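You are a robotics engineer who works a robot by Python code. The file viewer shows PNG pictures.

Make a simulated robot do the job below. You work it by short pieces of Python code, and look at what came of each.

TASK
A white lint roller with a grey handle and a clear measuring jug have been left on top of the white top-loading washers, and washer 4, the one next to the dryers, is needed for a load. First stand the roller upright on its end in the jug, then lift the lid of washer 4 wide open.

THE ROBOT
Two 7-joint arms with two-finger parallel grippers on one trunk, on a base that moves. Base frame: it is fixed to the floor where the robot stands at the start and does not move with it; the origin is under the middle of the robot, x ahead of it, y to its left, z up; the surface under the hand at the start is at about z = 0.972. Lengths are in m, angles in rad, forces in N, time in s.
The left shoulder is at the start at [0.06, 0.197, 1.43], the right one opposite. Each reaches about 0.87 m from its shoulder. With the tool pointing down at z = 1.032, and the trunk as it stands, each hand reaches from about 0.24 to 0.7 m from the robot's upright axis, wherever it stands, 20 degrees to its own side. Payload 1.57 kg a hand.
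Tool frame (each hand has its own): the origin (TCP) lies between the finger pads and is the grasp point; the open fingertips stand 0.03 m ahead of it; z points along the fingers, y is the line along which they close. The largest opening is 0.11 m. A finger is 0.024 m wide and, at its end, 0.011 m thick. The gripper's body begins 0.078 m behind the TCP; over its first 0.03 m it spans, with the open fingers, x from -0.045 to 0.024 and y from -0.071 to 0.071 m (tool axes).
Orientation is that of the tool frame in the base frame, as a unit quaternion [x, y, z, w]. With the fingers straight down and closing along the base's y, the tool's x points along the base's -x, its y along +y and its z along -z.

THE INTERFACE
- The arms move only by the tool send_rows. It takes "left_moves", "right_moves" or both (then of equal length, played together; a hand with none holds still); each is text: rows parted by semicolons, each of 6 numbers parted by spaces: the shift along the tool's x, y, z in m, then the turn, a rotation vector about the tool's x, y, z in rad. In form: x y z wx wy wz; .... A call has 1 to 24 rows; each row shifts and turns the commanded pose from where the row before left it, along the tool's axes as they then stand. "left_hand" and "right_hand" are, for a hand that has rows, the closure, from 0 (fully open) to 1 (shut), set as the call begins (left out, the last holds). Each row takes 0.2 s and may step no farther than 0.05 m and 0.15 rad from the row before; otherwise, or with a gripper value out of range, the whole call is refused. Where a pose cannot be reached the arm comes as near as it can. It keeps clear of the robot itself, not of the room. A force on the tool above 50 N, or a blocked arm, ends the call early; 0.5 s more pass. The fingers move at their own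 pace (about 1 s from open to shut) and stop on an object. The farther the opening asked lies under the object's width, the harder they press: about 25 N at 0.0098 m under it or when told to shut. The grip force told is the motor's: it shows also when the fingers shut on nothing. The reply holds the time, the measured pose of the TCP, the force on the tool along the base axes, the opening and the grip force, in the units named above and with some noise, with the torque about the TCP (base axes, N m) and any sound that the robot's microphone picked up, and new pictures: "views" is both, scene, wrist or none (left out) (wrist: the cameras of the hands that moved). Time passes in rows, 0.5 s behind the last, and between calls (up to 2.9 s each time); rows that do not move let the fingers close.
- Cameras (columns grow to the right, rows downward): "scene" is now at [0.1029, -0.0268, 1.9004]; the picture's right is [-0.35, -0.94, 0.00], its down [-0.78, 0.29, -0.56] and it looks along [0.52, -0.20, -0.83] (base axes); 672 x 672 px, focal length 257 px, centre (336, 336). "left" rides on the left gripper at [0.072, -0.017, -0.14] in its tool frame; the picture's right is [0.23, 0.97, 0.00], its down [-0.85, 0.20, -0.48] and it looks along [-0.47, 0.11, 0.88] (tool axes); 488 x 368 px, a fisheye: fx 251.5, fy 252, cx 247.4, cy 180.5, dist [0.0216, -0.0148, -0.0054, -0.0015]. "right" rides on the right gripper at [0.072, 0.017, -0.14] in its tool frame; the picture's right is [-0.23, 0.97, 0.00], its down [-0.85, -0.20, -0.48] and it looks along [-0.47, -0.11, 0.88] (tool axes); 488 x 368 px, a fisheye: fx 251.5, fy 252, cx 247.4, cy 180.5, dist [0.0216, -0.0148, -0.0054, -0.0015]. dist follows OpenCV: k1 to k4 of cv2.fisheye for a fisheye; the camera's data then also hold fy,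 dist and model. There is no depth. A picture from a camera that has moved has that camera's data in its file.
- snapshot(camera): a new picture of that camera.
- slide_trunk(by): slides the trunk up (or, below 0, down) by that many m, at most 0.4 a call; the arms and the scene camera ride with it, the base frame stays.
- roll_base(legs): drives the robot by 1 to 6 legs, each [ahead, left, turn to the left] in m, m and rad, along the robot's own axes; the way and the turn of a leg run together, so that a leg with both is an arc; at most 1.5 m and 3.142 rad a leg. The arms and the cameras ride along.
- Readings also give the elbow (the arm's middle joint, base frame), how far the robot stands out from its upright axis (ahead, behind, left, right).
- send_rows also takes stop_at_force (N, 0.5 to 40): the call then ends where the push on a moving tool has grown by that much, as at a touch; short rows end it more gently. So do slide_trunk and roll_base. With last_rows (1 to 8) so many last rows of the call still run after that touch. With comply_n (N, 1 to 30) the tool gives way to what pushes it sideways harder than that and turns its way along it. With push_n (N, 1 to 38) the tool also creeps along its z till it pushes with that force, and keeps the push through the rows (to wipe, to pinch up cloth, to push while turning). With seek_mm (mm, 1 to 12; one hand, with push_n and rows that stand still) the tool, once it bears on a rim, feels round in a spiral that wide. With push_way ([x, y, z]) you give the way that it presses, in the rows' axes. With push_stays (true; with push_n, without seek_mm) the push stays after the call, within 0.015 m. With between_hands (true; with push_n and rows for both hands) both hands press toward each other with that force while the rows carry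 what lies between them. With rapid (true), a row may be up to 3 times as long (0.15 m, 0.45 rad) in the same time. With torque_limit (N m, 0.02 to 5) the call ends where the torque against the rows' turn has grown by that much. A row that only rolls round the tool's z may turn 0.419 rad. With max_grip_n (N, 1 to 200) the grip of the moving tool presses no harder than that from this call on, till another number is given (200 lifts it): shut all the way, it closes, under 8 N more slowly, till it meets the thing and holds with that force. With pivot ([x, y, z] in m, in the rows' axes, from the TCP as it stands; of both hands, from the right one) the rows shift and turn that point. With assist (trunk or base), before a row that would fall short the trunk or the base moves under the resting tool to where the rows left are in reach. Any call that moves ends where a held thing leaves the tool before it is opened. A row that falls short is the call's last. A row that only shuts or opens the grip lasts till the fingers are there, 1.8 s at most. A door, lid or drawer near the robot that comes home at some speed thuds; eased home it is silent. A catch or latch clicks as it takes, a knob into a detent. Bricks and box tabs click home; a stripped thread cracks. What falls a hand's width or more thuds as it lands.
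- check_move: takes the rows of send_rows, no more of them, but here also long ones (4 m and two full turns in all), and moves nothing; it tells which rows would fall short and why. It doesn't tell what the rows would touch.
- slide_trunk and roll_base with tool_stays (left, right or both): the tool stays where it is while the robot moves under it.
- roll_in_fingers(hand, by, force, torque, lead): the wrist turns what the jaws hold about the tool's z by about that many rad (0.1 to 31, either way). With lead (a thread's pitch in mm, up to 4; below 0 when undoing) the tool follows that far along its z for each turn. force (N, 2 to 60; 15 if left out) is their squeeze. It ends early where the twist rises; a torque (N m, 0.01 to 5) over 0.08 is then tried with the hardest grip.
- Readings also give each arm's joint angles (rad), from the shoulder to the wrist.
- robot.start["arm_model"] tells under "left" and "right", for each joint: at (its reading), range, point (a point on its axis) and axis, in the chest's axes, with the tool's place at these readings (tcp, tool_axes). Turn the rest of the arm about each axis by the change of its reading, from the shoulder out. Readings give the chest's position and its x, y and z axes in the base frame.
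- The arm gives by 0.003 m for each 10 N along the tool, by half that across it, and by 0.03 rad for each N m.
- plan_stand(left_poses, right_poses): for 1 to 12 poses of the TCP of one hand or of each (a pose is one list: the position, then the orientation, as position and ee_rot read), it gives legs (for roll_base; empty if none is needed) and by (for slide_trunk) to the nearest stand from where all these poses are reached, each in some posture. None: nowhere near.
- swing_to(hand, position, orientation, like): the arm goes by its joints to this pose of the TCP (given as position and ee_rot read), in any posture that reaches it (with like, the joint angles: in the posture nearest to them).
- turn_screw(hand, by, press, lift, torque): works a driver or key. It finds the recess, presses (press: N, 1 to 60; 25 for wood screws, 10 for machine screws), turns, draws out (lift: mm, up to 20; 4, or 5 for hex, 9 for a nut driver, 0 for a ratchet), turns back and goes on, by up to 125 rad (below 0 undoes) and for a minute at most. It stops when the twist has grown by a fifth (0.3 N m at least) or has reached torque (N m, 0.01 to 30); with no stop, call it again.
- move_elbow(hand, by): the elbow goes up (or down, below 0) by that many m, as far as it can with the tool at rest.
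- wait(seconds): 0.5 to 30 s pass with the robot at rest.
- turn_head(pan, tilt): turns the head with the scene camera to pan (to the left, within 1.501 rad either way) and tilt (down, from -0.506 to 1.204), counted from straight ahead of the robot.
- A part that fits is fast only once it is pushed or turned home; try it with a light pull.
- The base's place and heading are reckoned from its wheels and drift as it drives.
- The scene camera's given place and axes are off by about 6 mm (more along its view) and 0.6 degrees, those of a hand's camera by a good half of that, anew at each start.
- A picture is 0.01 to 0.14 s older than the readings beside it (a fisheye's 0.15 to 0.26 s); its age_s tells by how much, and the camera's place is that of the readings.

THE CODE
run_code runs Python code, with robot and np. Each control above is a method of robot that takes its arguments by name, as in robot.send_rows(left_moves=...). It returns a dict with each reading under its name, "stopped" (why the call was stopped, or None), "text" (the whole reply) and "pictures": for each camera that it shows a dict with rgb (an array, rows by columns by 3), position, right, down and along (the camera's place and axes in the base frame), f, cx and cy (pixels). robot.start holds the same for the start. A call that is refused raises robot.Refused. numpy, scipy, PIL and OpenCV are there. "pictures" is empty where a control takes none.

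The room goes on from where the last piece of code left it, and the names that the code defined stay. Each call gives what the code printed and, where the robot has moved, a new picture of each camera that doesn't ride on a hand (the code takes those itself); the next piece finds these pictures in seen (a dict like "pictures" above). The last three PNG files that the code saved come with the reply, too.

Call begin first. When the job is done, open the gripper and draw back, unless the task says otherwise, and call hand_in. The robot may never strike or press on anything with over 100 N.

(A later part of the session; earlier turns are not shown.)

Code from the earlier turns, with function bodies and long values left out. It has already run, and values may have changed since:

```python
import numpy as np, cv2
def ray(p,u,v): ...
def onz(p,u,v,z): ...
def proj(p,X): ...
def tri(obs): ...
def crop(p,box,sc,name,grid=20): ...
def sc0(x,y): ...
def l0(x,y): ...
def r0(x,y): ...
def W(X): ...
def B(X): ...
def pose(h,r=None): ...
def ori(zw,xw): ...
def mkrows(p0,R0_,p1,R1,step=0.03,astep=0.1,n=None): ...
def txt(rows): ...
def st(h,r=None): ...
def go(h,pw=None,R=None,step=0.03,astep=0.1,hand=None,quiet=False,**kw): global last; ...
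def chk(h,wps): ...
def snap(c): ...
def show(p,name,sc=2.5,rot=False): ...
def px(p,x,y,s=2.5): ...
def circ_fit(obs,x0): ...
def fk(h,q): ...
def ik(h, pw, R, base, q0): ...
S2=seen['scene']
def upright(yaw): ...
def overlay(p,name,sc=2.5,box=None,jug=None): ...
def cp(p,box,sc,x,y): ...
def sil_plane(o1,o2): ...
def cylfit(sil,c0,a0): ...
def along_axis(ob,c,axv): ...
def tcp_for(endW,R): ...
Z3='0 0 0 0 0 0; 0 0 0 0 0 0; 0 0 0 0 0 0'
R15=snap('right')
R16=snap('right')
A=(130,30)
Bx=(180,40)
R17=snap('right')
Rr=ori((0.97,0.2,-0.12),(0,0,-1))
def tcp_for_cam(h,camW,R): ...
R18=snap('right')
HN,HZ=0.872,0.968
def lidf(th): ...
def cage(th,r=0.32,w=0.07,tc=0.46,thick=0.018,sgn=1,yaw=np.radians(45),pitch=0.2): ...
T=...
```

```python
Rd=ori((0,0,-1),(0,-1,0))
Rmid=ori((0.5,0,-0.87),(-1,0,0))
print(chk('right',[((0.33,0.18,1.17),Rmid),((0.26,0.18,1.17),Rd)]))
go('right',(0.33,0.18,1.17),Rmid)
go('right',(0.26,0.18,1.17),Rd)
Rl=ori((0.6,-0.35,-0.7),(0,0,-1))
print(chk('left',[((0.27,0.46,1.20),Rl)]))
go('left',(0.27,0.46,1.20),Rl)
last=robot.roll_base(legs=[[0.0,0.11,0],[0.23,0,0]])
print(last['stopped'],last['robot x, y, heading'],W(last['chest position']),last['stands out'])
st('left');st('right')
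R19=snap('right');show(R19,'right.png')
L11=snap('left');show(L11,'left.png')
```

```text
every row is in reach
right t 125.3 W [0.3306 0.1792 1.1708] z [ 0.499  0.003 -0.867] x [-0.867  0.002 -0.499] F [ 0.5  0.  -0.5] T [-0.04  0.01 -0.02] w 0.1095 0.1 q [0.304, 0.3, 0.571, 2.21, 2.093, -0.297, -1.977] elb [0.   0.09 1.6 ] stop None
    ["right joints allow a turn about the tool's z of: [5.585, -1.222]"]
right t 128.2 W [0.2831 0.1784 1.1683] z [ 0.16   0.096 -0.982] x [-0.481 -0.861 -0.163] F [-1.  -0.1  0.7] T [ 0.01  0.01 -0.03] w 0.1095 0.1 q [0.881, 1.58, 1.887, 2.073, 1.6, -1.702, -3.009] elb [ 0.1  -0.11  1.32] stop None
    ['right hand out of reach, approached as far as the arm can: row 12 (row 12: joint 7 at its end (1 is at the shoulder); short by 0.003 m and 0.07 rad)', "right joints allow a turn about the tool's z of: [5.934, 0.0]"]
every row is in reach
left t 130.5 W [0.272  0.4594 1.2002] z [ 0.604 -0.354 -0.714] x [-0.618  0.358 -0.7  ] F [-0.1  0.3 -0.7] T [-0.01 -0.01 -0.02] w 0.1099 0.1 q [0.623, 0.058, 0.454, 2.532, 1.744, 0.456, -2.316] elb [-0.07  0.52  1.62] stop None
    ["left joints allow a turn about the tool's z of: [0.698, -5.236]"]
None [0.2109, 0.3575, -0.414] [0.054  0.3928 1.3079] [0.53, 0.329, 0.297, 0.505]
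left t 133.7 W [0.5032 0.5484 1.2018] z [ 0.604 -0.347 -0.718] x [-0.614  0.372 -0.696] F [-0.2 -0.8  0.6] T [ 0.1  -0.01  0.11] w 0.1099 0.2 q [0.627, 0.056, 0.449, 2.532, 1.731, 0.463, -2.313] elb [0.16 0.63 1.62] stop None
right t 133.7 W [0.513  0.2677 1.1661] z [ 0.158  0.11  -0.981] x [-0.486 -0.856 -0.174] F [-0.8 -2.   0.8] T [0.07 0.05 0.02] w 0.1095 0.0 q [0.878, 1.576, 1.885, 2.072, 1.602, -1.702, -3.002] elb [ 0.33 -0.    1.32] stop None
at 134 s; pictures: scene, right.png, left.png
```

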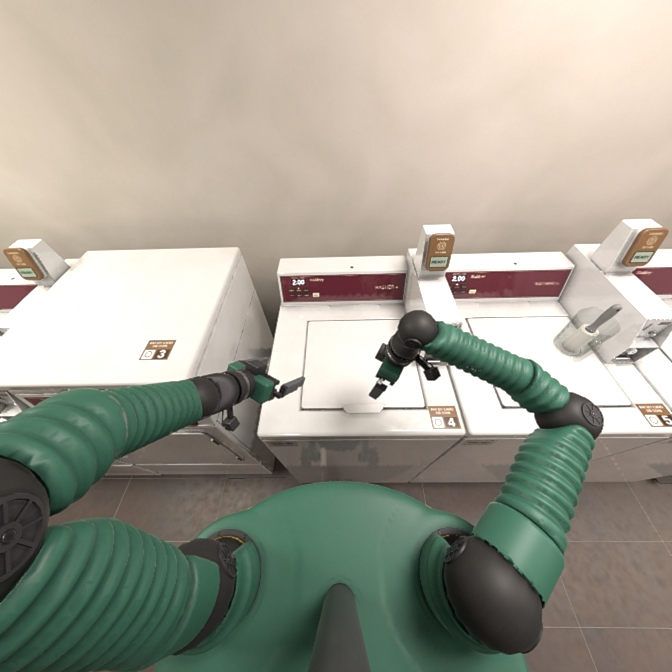

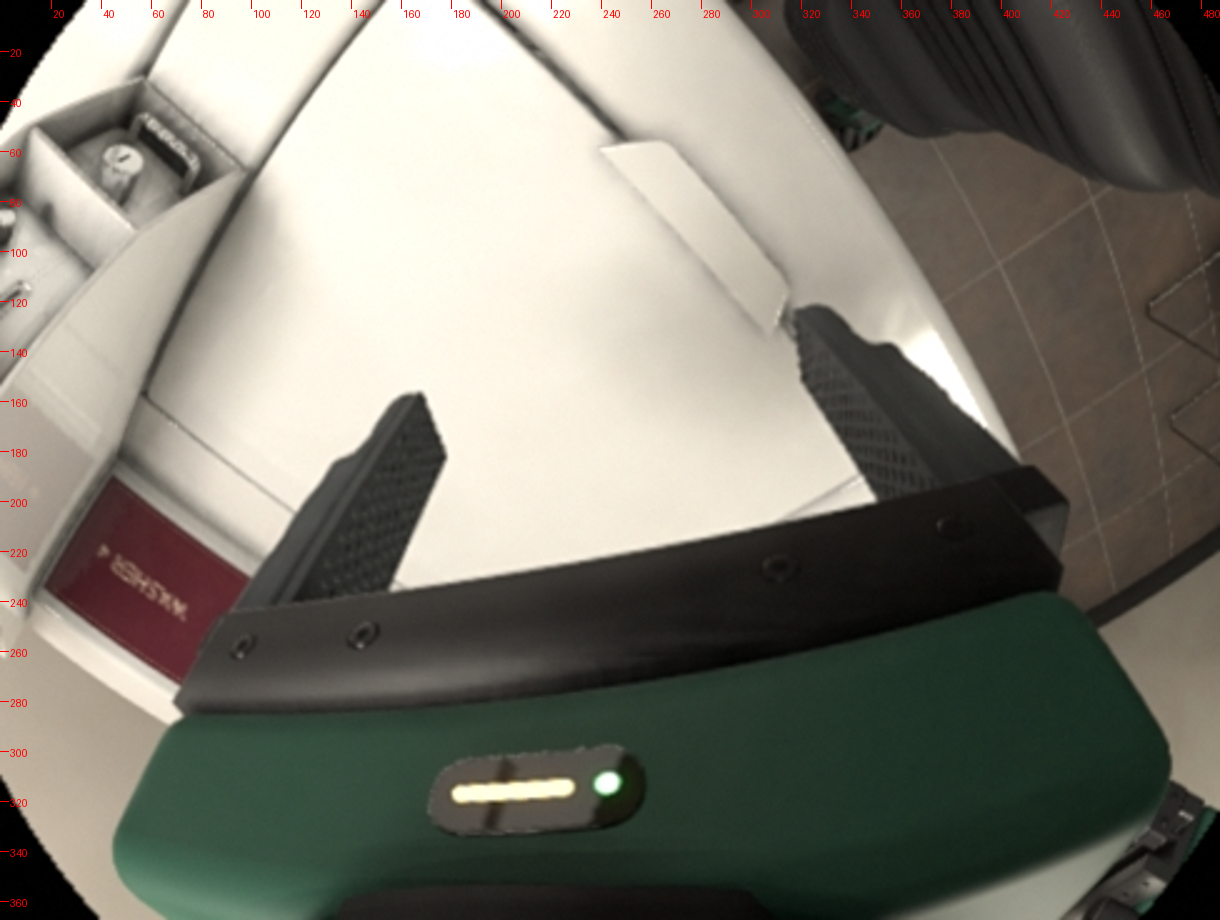

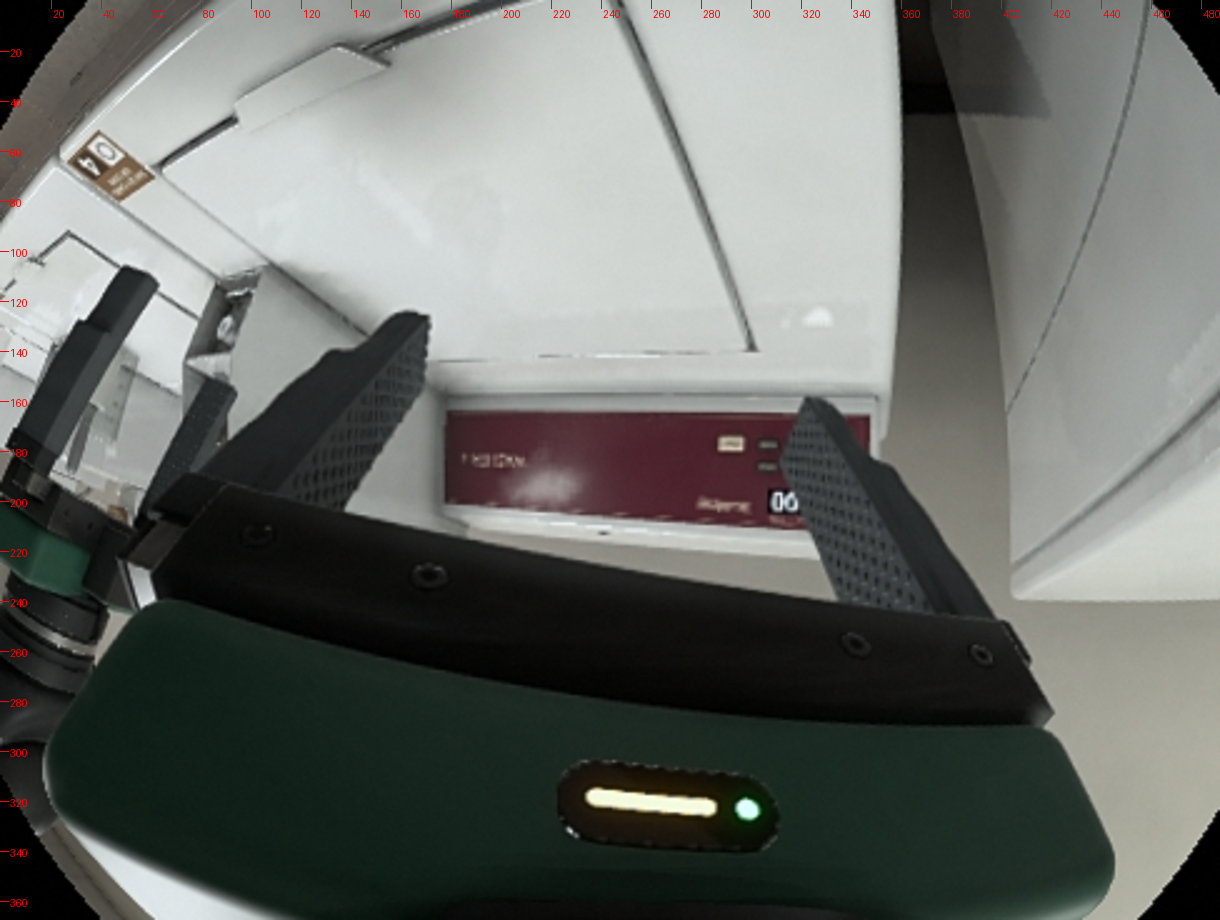

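```python
last=robot.slide_trunk(by=0.13); st('right')
base=W(last['chest position'])
T=(0.49,0.27,1.28)
q,e1,e2=ik('right',T,Rd,base,[0,.5,0.1,1.8,-0.2,.8,-1.2]);print(q,e1,e2)
q0=np.array(last['right_joint angles'])
for s_ in np.linspace(0,1,6):
    p,M,pts=fk('right',q0+(q-q0)*s_);print((p+base).round(2),(pts[3]+base).round(2))
try:
    last=robot.swing_to(hand='right',position=B(T).tolist(),orientation=Rd.as_quat().tolist(),like=q.tolist()); st('right');st('left')
except robot.Refused as e: print('refused',e)
```

```text
right t 135.8 W [0.5136 0.2888 1.2982] z [ 0.16   0.09  -0.983] x [-0.486 -0.86  -0.158] F [-0.1  0.8  0.2] T [ 0.02 -0.02  0.02] w 0.1095 0.1 q [0.887, 1.576, 1.885, 2.073, 1.602, -1.7, -3.012] elb [ 0.33 -0.    1.45] stop None
    ['the left hand was carried 0.023 m aside', 'the right hand was carried 0.022 m aside']
[ 0.0519  0.3591  0.1934  2.0165 -0.0956  0.7759 -1.3731] 6.123106582282302e-06 2.675696041213147e-05
[0.51 0.29 1.3 ] [0.33 0.01 1.45]
[0.59 0.37 1.27] [0.36 0.05 1.51]
[0.62 0.45 1.26] [0.37 0.11 1.57]
[0.59 0.47 1.24] [0.35 0.16 1.63]
[0.54 0.41 1.23] [0.31 0.2  1.68]
[0.49 0.27 1.28] [0.25 0.23 1.72]
right t 139.6 W [0.4892 0.2697 1.2816] z [ 0.004 -0.001 -1.   ] x [-0.001 -1.     0.001] F [ 0.3  1.2 -0.7] T [-0.02  0.    0.02] w 0.1095 0.1 q [0.061, 0.353, 0.237, 2.021, -0.115, 0.775, -1.33] elb [0.25 0.22 1.72] stop None
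left t 139.6 W [0.5025 0.5663 1.331 ] z [ 0.606 -0.359 -0.71 ] x [-0.612  0.36  -0.704] F [0.1 0.4 0.3] T [ 0.01 -0.02 -0.05] w 0.1099 0.1 q [0.621, 0.058, 0.456, 2.532, 1.747, 0.452, -2.316] elb [0.16 0.63 1.75] stop None
at 140 s; pictures: scene
```

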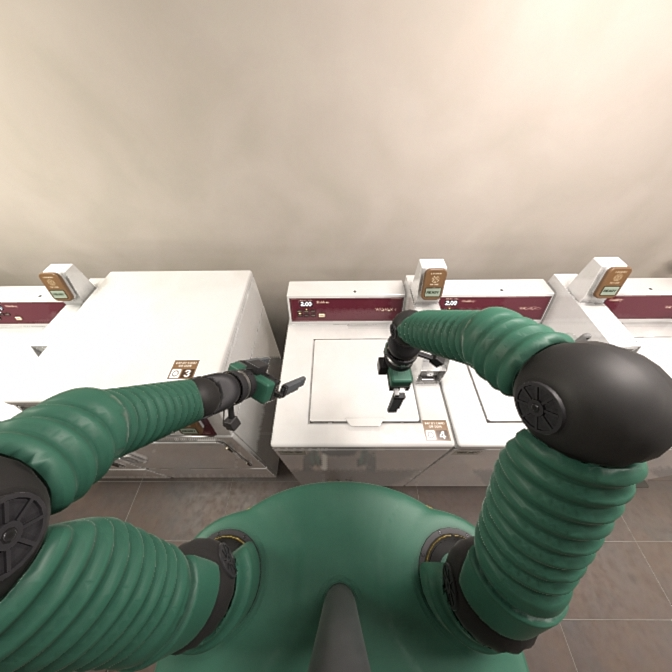

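```python
base=W(last['chest position']);print(base)
T18,R18_,_=cage(np.radians(18),sgn=-1);z18=W(R18_.apply([0,0,1]))
for bz in (1.25,1.30):
  for back in (0,0.08,0.12):
    b2=np.array([base[0],base[1],bz])
    q,e1,e2=ik('left',T18-back*z18,R18_,b2,[-0.17,1.04,-0.27,2.36,-0.78,-1.7,-1.35]);print(bz,back,(T18-back*z18).round(3),q.round(2),round(e1,4),round(e2,4),(fk('left',q)[2][3]+b2).round(2))
b2=np.array([base[0],base[1],1.28])
q,e1,e2=ik('left',T18-0.10*z18,R18_,b2,[-0.17,1.04,-0.27,2.36,-0.78,-1.7,-1.35])
q0=np.array(last['left_joint angles'])
for s_ in np.linspace(0,1,6):
    p,M,pts=fk('left',q0+(q-q0)*s_);print((p+base).round(2),(pts[3]+base).round(2),(pts[5]+base).round(2))
qL=q
# dryer edge
S6=seen['scene']
X,e=tri([(S2,97,378),(S6,203,407)]);print(W(X),e)
X,e=tri([(S2,168,260),(S6,251,271),px(L11,1014,598)]);print(W(X),e)
```

```text
[0.0525 0.4137 1.4377]
1.25 0 [0.552 0.481 1.089] [-0.19  0.82 -0.33  2.37 -0.84 -1.56 -1.21] 0.0 0.0 [0.36 0.58 1.44]
1.25 0.08 [0.496 0.537 1.105] [-0.1   0.79 -0.49  2.52 -1.07 -1.72 -1.28] 0.0 0.0 [0.35 0.6  1.45]
1.25 0.12 [0.468 0.565 1.113] [-0.03  0.81 -0.58  2.55 -1.22 -1.8  -1.32] 0.0046 0.0121 [0.36 0.62 1.44]
1.3 0 [0.552 0.481 1.089] [-0.17  1.   -0.29  2.29 -0.8  -1.63 -1.27] 0.0 0.0 [0.39 0.58 1.44]
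1.3 0.08 [0.496 0.537 1.105] [-0.07  1.   -0.43  2.44 -1.   -1.81 -1.36] 0.0 0.0 [0.39 0.61 1.44]
1.3 0.12 [0.468 0.565 1.113] [-0.01  1.01 -0.51  2.49 -1.14 -1.88 -1.42] 0.0 0.0 [0.39 0.63 1.44]
[0.5  0.57 1.33] [0.16 0.63 1.75] [0.35 0.65 1.5 ]
[0.45 0.68 1.24] [0.21 0.65 1.73] [0.36 0.67 1.46]
[0.47 0.77 1.22] [0.26 0.66 1.71] [0.36 0.68 1.42]
[0.53 0.77 1.24] [0.3  0.66 1.68] [0.35 0.69 1.37]
[0.55 0.67 1.25] [0.34 0.64 1.64] [0.33 0.7  1.34]
[0.48 0.55 1.27] [0.38 0.61 1.6 ] [0.31 0.72 1.32]
[0.5376 0.8758 1.0588] [0.0125, 0.0125]
[1.1515 0.8072 1.1523] [0.0037, 0.0055, 0.0051]
at 140 s; pictures: none, as the robot has not moved
```

```python
T=np.array([0.57,0.53,1.38])
q,e1,e2=ik('left',T,R18_,base,qL);print(q,e1,e2)
for s_ in np.linspace(0,1,6):
    p,M,pts=fk('left',q0+(q-q0)*s_);print((p+base).round(2))
try:
    last=robot.swing_to(hand='left',position=B(T).tolist(),orientation=R18_.as_quat().tolist(),like=q.tolist()); st('left')
    last=robot.slide_trunk(by=-0.15); st('left');st('right')
    SB=T18-0.10*z18+np.array([0,0,0.0])
    print(chk('left',[(SB,R18_)]))
except robot.Refused as e: print('refused',e)
```

```text
[-0.2056  0.498  -0.5413  2.3512 -1.0979 -1.4218 -0.9162] 1.53580719155234e-05 6.149974095171708e-05
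[0.5  0.57 1.33]
[0.48 0.66 1.27]
[0.52 0.75 1.29]
[0.59 0.75 1.34]
[0.63 0.65 1.38]
[0.57 0.53 1.38]
left t 143.9 W [0.5697 0.5309 1.3803] z [ 0.69  -0.696 -0.196] x [ 0.661  0.717 -0.221] F [ 1.   0.3 -0.3] T [ 0.02 -0.02 -0.03] w 0.1099 0.0 q [-0.182, 0.482, -0.525, 2.365, -1.11, -1.419, -0.925] elb [0.28 0.6  1.7 ] stop None
left t 146.3 W [0.5702 0.5301 1.2311] z [ 0.693 -0.694 -0.196] x [ 0.66   0.72  -0.218] F [-0.8  0.3 -0.6] T [-0.01  0.04 -0.02] w 0.1099 0.0 q [-0.178, 0.483, -0.52, 2.363, -1.108, -1.419, -0.925] elb [0.28 0.6  1.55] stop None
right t 146.3 W [0.4897 0.2699 1.1303] z [ 0.001  0.002 -1.   ] x [-0.001 -1.    -0.002] F [-1.1  0.4 -0.2] T [-0.01 -0.01 -0.02] w 0.1095 0.0 q [0.033, 0.351, 0.206, 2.019, -0.099, 0.778, -1.342] elb [0.25 0.22 1.57] stop None
every row is in reach
at 146 s; pictures: scene
```

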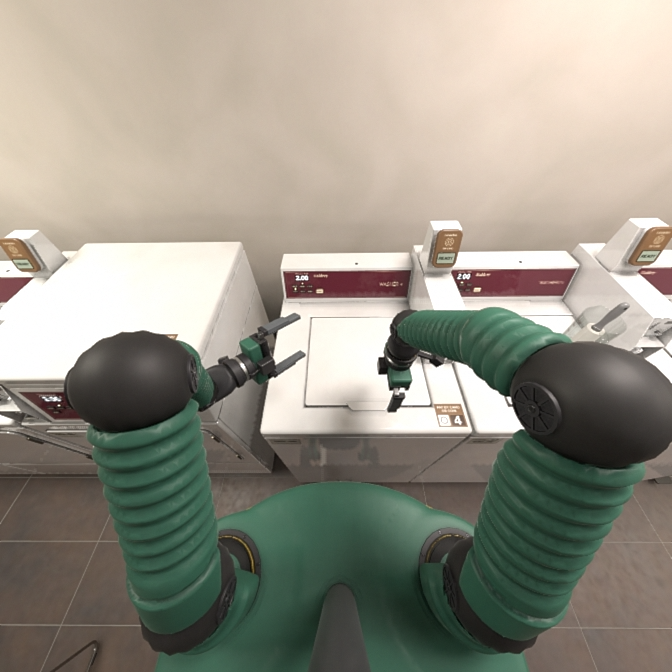

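```python
SB=T18-0.125*z18
print(chk('left',[(SB,R18_)]))
go('left',SB,R18_,step=0.02,hand=0.27,stop_at_force=8)
R20=snap('right')
go('right',(0.495,0.312,1.04),Rd,step=0.015,hand=0.45)
R21=snap('right');show(R21,'right.png');show(R20,'a.png')
L12=snap('left');show(L12,'left.png')
```

```text
every row is in reach
left t 153.1 W [0.4641 0.57   1.1122] z [ 0.692 -0.692 -0.204] x [ 0.659  0.722 -0.212] F [-0.5 -0.4 -0.5] T [0.02 0.04 0.01] w 0.08 0.0 q [0.162, 0.911, -0.405, 2.525, -1.239, -1.751, -1.482] elb [0.37 0.67 1.45] stop None
    ["left joints allow a turn about the tool's z of: [1.571, -4.538]"]
right t 155.1 W [0.4969 0.3137 1.0387] z [-0.002 -0.003 -1.   ] x [-0.004 -1.     0.003] F [-0.1 -0.8  0.2] T [ 0.   -0.01 -0.02] w 0.06 0.1 q [-0.108, 0.599, 0.168, 1.995, -0.18, 0.562, -1.176] elb [0.31 0.25 1.53] stop None
    ["right joints allow a turn about the tool's z of: [2.094, -2.618]"]
at 155 s; pictures: scene, right.png, a.png, left.png
```

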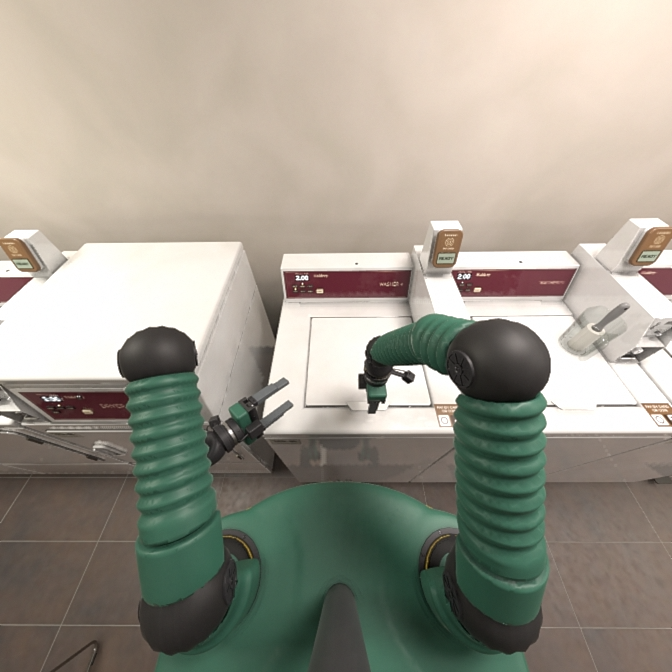

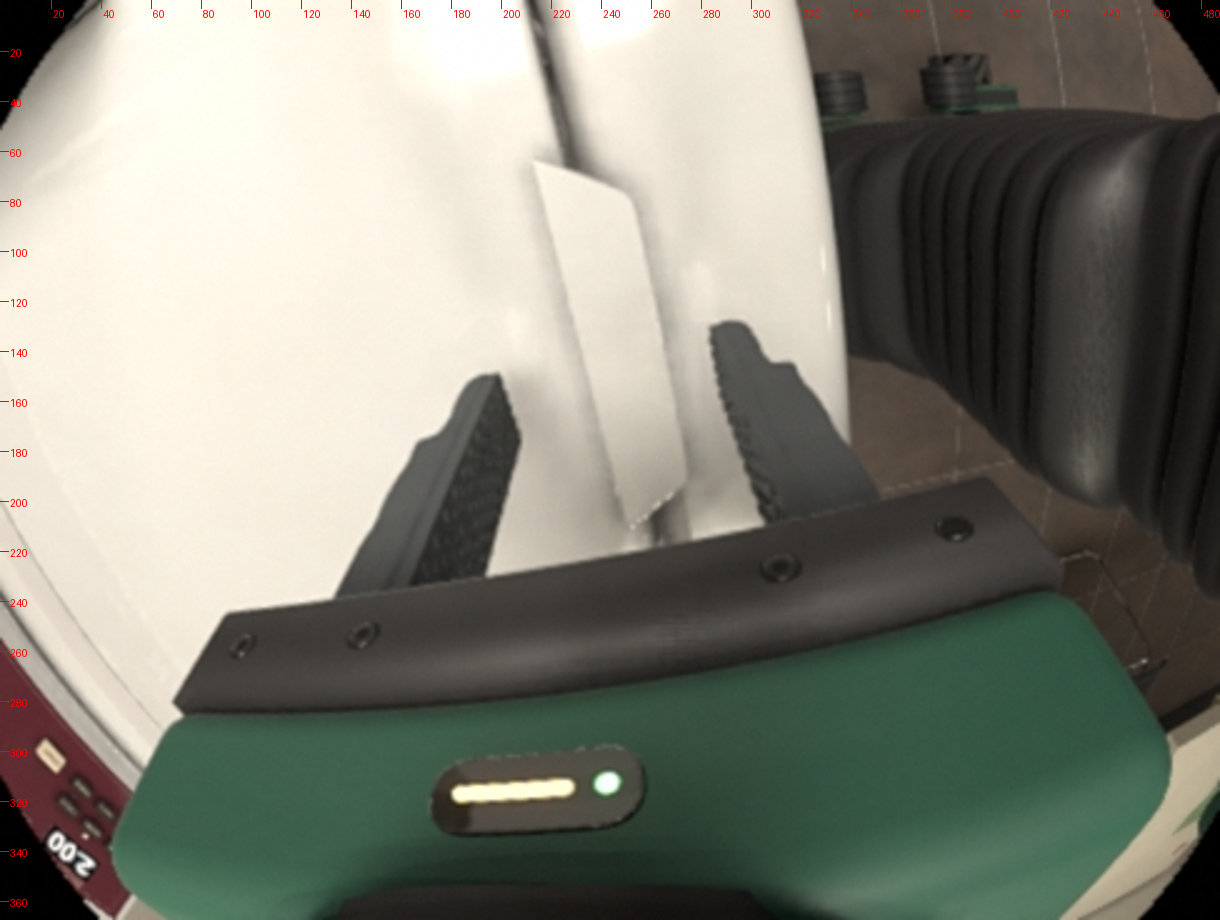

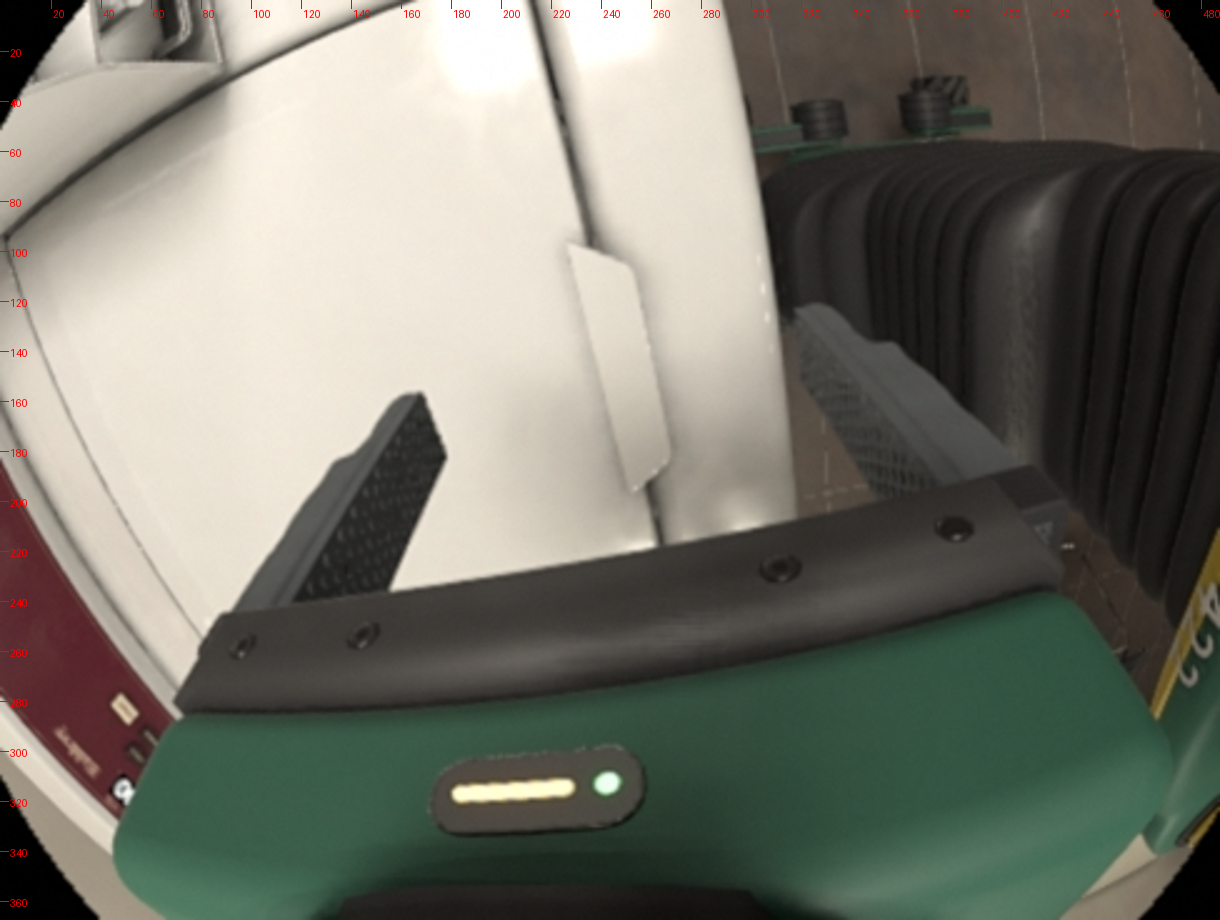

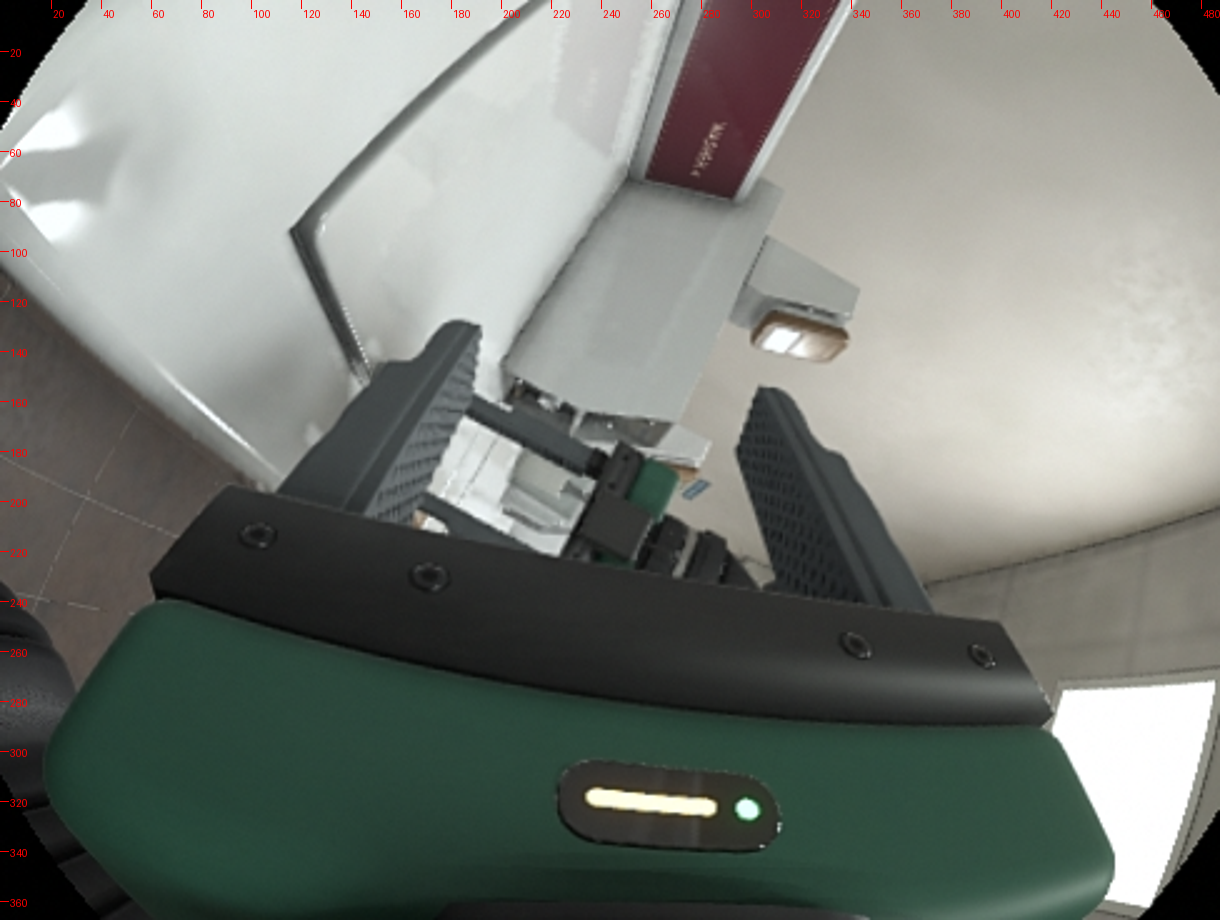

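```python
C={}
for n,o in dict(BR=[px(R21,534,161),px(R20,569,243)],FR=[px(R21,630,196),px(R20,630,265)],FL=[px(R21,686,484),px(R20,669,462)],BL=[px(R21,627,530),px(R20,635,491)]).items():
    X,e=tri(o);C[n]=W(onz(*o[0],0.975));print(n,W(X),e,C[n])
print('lid BR',W(onz(*px(R20,8,238),0.97)),'back edge',W(onz(*px(R20,200,632),0.97)))
print('lid FL',W(onz(*px(L12,293,231),0.97)),'left edge',W(onz(*px(L12,538,0),0.97)))
S7=seen['scene']; crop(S7,(290,300,450,420),8,'a.png',10)
mid=sum(C.values())/4;print(mid)
d=(C['BL']-C['BR'])+(C['FL']-C['FR']);d/=np.linalg.norm(d);print(d)
```

```text
BR [0.5093 0.2417 0.9672] [0.0002, 0.0002] [0.5085 0.2417 0.975 ]
FR [0.4826 0.2617 0.9557] [0.001, 0.001] [0.4816 0.2602 0.975 ]
FL [0.4834 0.3322 1.034 ] [0.0002, 0.0002] [0.4841 0.3688 0.975 ]
BL [0.5007 0.3387 1.041 ] [0.0006, 0.0006] [0.5109 0.3846 0.975 ]
lid BR [0.8781 0.1013 0.97  ] back edge [0.8801 0.4407 0.97  ]
lid FL [0.4936 0.5302 0.97  ] left edge [0.6743 0.526  0.97  ]
[0.4963 0.3138 0.975 ]
[0.0198 0.9998 0.    ]
at 155 s; pictures: a.png
```

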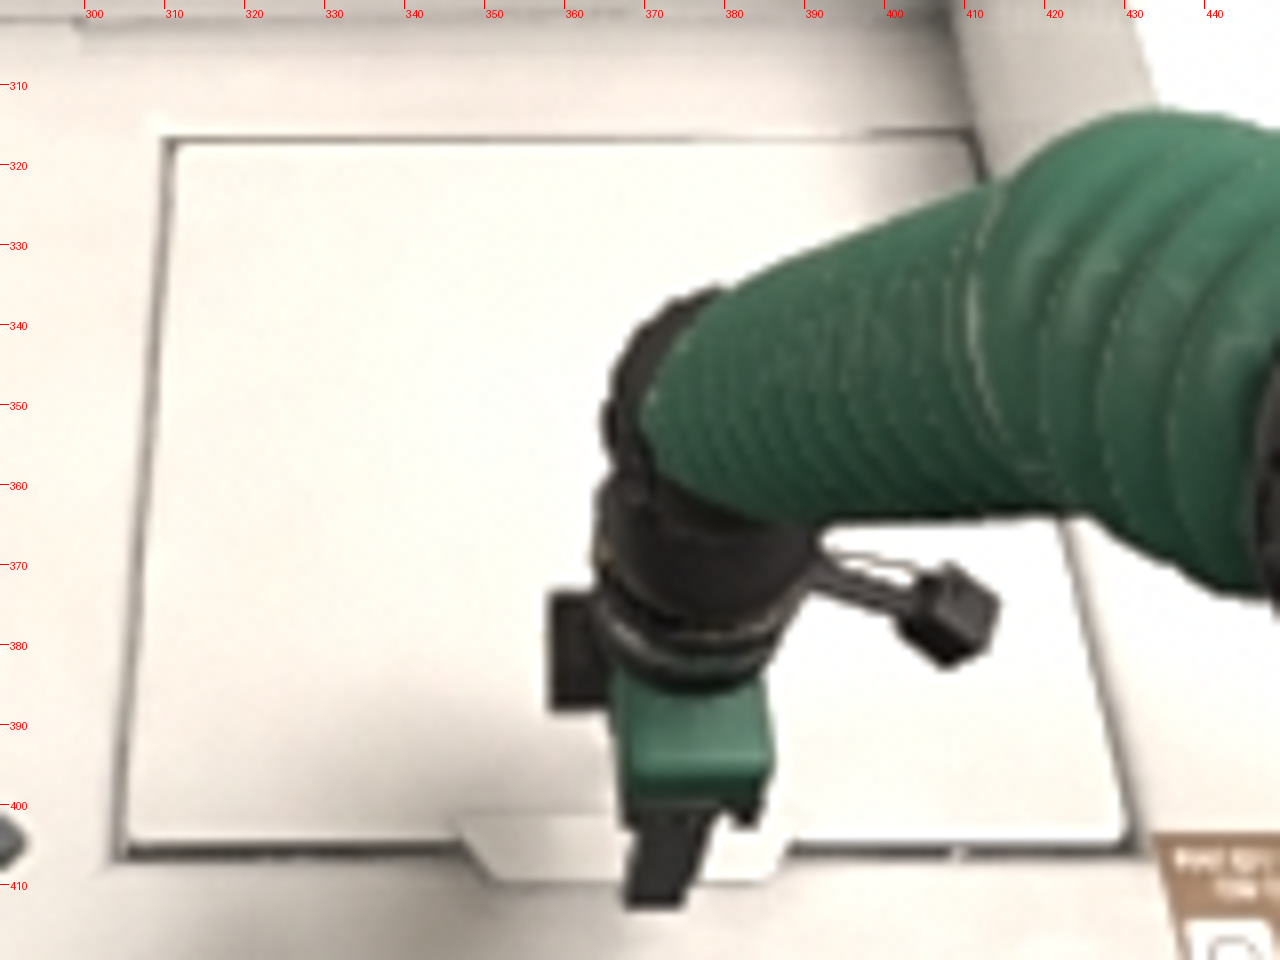

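```python
Rd=ori((0,0,-1),(-0.01,-1,0))
go('right',(0.4963,0.314,1.014),Rd,step=0.008,hand=0.62)
R22=snap('right');crop(R22,(160,40,330,230),5,'a.png',10)
go('right',(0.4963,0.314,0.992),Rd,step=0.001,stop_at_force=4)
last=robot.wait(seconds=0.6);st('right')
R23=snap('right');crop(R23,(160,40,330,230),5,'b.png',10)
```

```text
right t 156.3 W [0.4956 0.3125 1.0152] z [-0.003 -0.001 -1.   ] x [ 0.002 -1.     0.001] F [-0.2 -0.1  0.6] T [-0.01 -0.01  0.02] w 0.0419 0.0 q [-0.12, 0.661, 0.152, 1.993, -0.197, 0.501, -1.161] elb [0.32 0.25 1.51] stop None
    ["right joints allow a turn about the tool's z of: [1.92, -2.618]"]
right t 159.7 W [0.4956 0.3123 1.0017] z [ 0.005  0.004 -1.   ] x [-0.008 -1.    -0.004] F [-0.5 -0.2  1. ] T [ 0.   -0.01 -0.03] w 0.0421 0.1 q [-0.124, 0.688, 0.145, 1.997, -0.199, 0.463, -1.15] elb [0.33 0.25 1.51] stop stopped in row 15 (right hand): the force on the tool changed by as much as was asked; the commanded pose now lies on the row's line, as far along as the tool got
    ["right joints allow a turn about the tool's z of: [1.92, -2.618]", "stopped in row 15 (right hand): the force on the tool changed by as much as was asked; the commanded pose now lies on the row's line, as far along as the tool got"]
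right t 160.3 W [0.4957 0.3122 1.0018] z [ 0.005  0.004 -1.   ] x [-0.008 -1.    -0.004] F [0.6 0.3 2. ] T [ 0.01 -0.02  0.03] w 0.0421 0.2 q [-0.124, 0.688, 0.147, 1.997, -0.199, 0.463, -1.152] elb [0.33 0.25 1.51] stop None
at 160 s; pictures: scene, a.png, b.png
```

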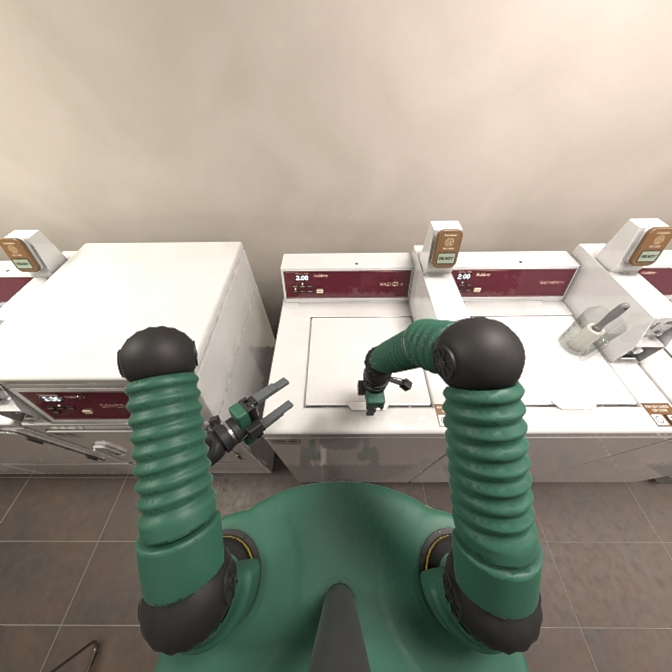

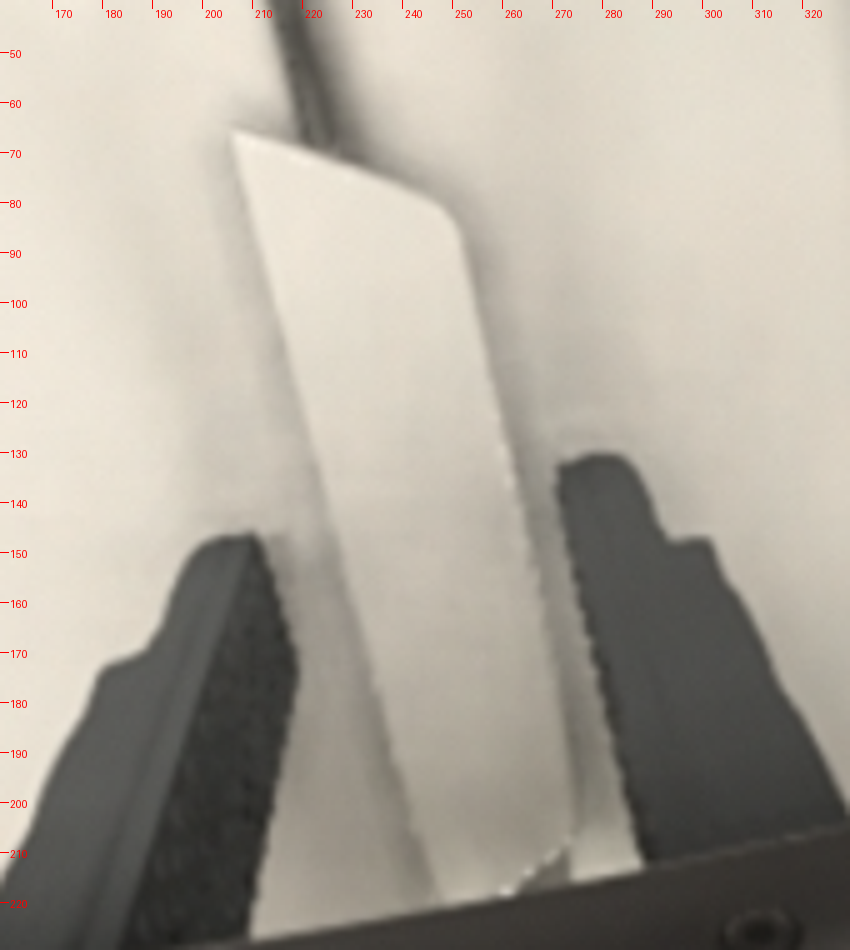

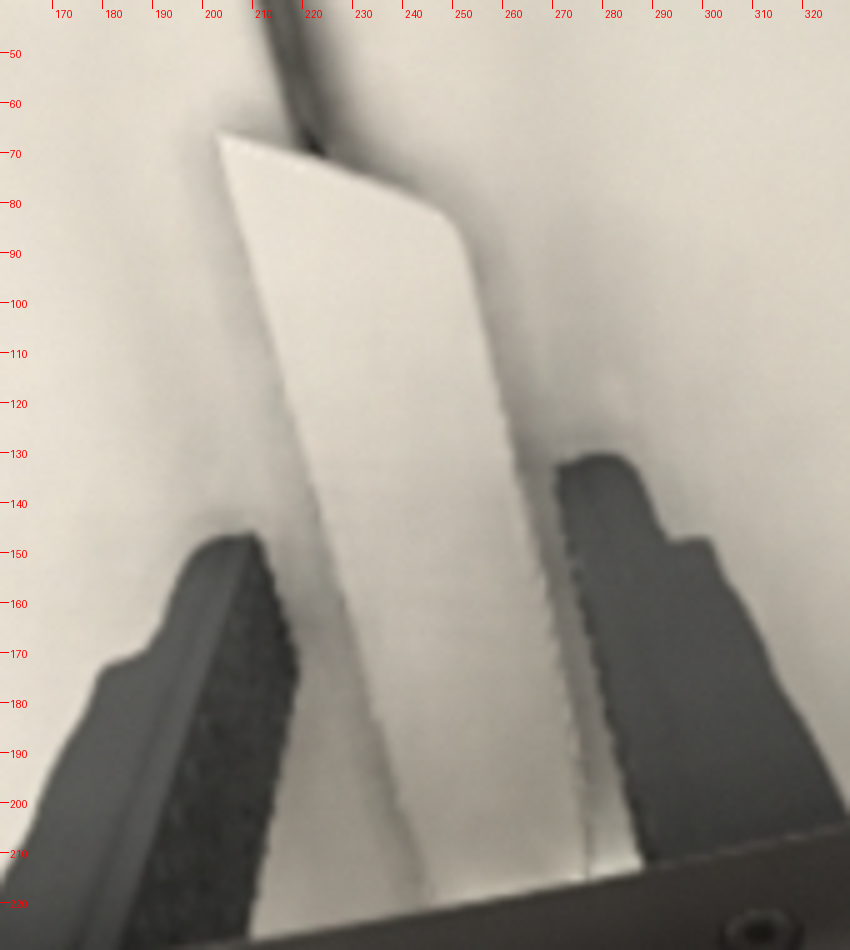

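```python
last=robot.send_rows(right_moves=Z3,right_hand=1.0,max_grip_n=200); st('right')
R24=snap('right');crop(R24,(160,40,330,230),5,'b.png',10)
```

```text
right t 161.5 W [0.4933 0.3131 1.0038] z [-0.002  0.001 -1.   ] x [-0.008 -1.    -0.001] F [-4.8  0.4  2.9] T [0.12 0.06 0.  ] w 0.0292 24.9 q [-0.126, 0.689, 0.145, 1.997, -0.199, 0.468, -1.15] elb [0.33 0.25 1.51] stop None
    ["right joints allow a turn about the tool's z of: [1.92, -2.618]"]
at 162 s; pictures: scene, b.png
```

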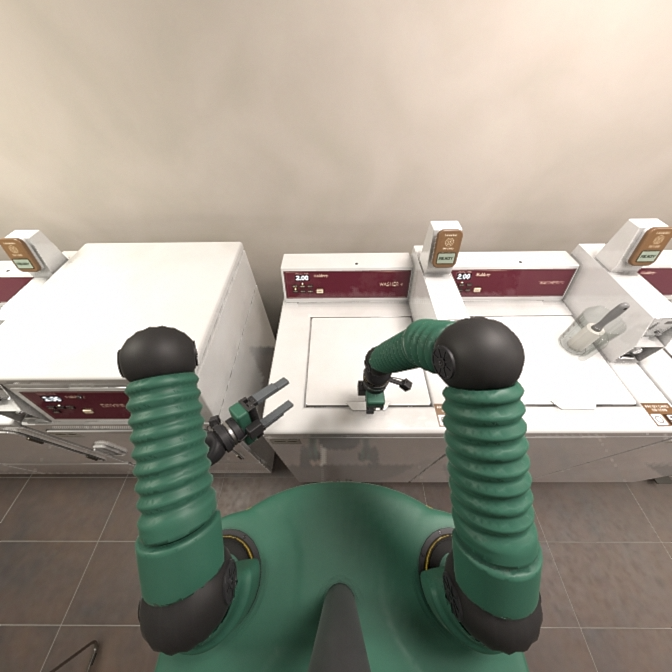

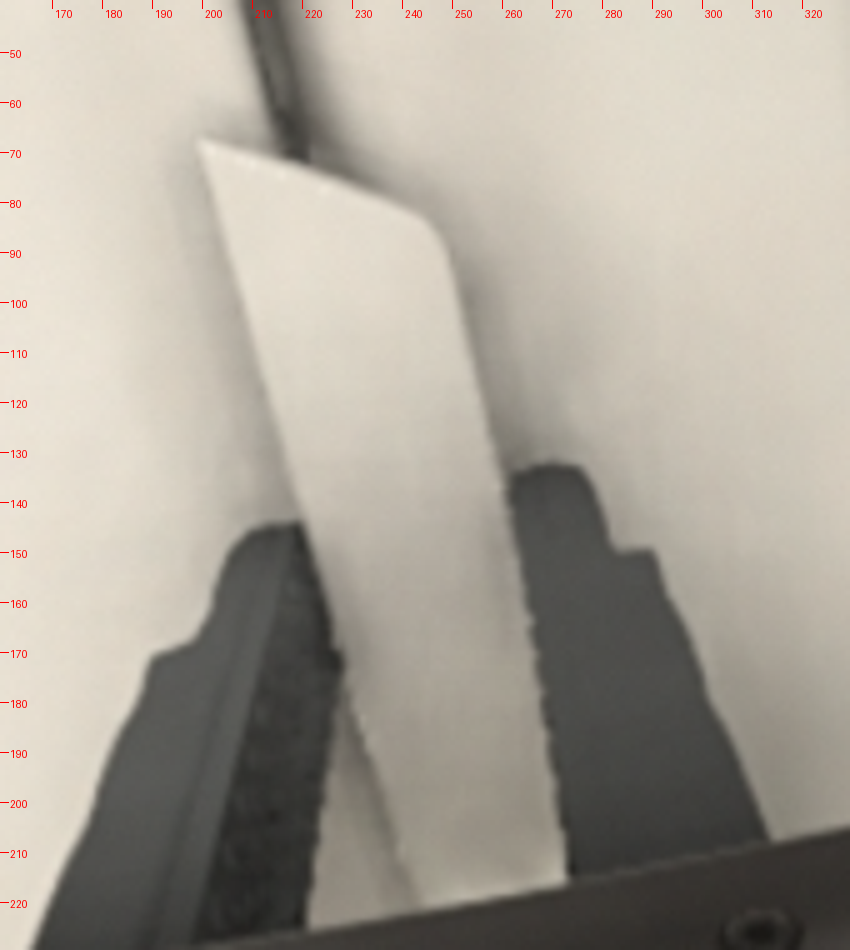

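```python
HA=np.array([0.008,1,0]);HA/=np.linalg.norm(HA)
def arc(h,dth,n,shift=(0,0,0),hinge=None,**kw):
    global last
    p,R=pose(h);hn,hz=hinge or (HN,HZ)
    piv=R.inv().apply(B((hn,W(p)[1],hz))-p);w=R.inv().apply(B(HA))*dth/n;s=R.inv().apply(B(shift))/n
    last=robot.send_rows(**{h+'_moves':txt([np.r_[s,w]]*n+[np.zeros(6)]*3)},pivot=piv.tolist(),**kw);st(h);return last
arc('right',np.radians(3),10,shift=(-0.0008,0,0))
R25=snap('right');crop(R25,(160,40,330,230),5,'b.png',10)
L13=snap('left');show(L13,'left.png')
```

```text
right t 164.2 W [0.4954 0.3128 1.0206] z [-0.054  0.005 -0.999] x [-0.01  -1.    -0.004] F [-4.8  1.6 -8.3] T [-0.02 -0.06 -0.02] w 0.0292 25.1 q [-0.089, 0.674, 0.182, 1.944, -0.173, 0.59, -1.185] elb [0.33 0.24 1.51] stop None
    ["right joints allow a turn about the tool's z of: [2.094, -2.618]"]
at 164 s; pictures: scene, b.png, left.png
```

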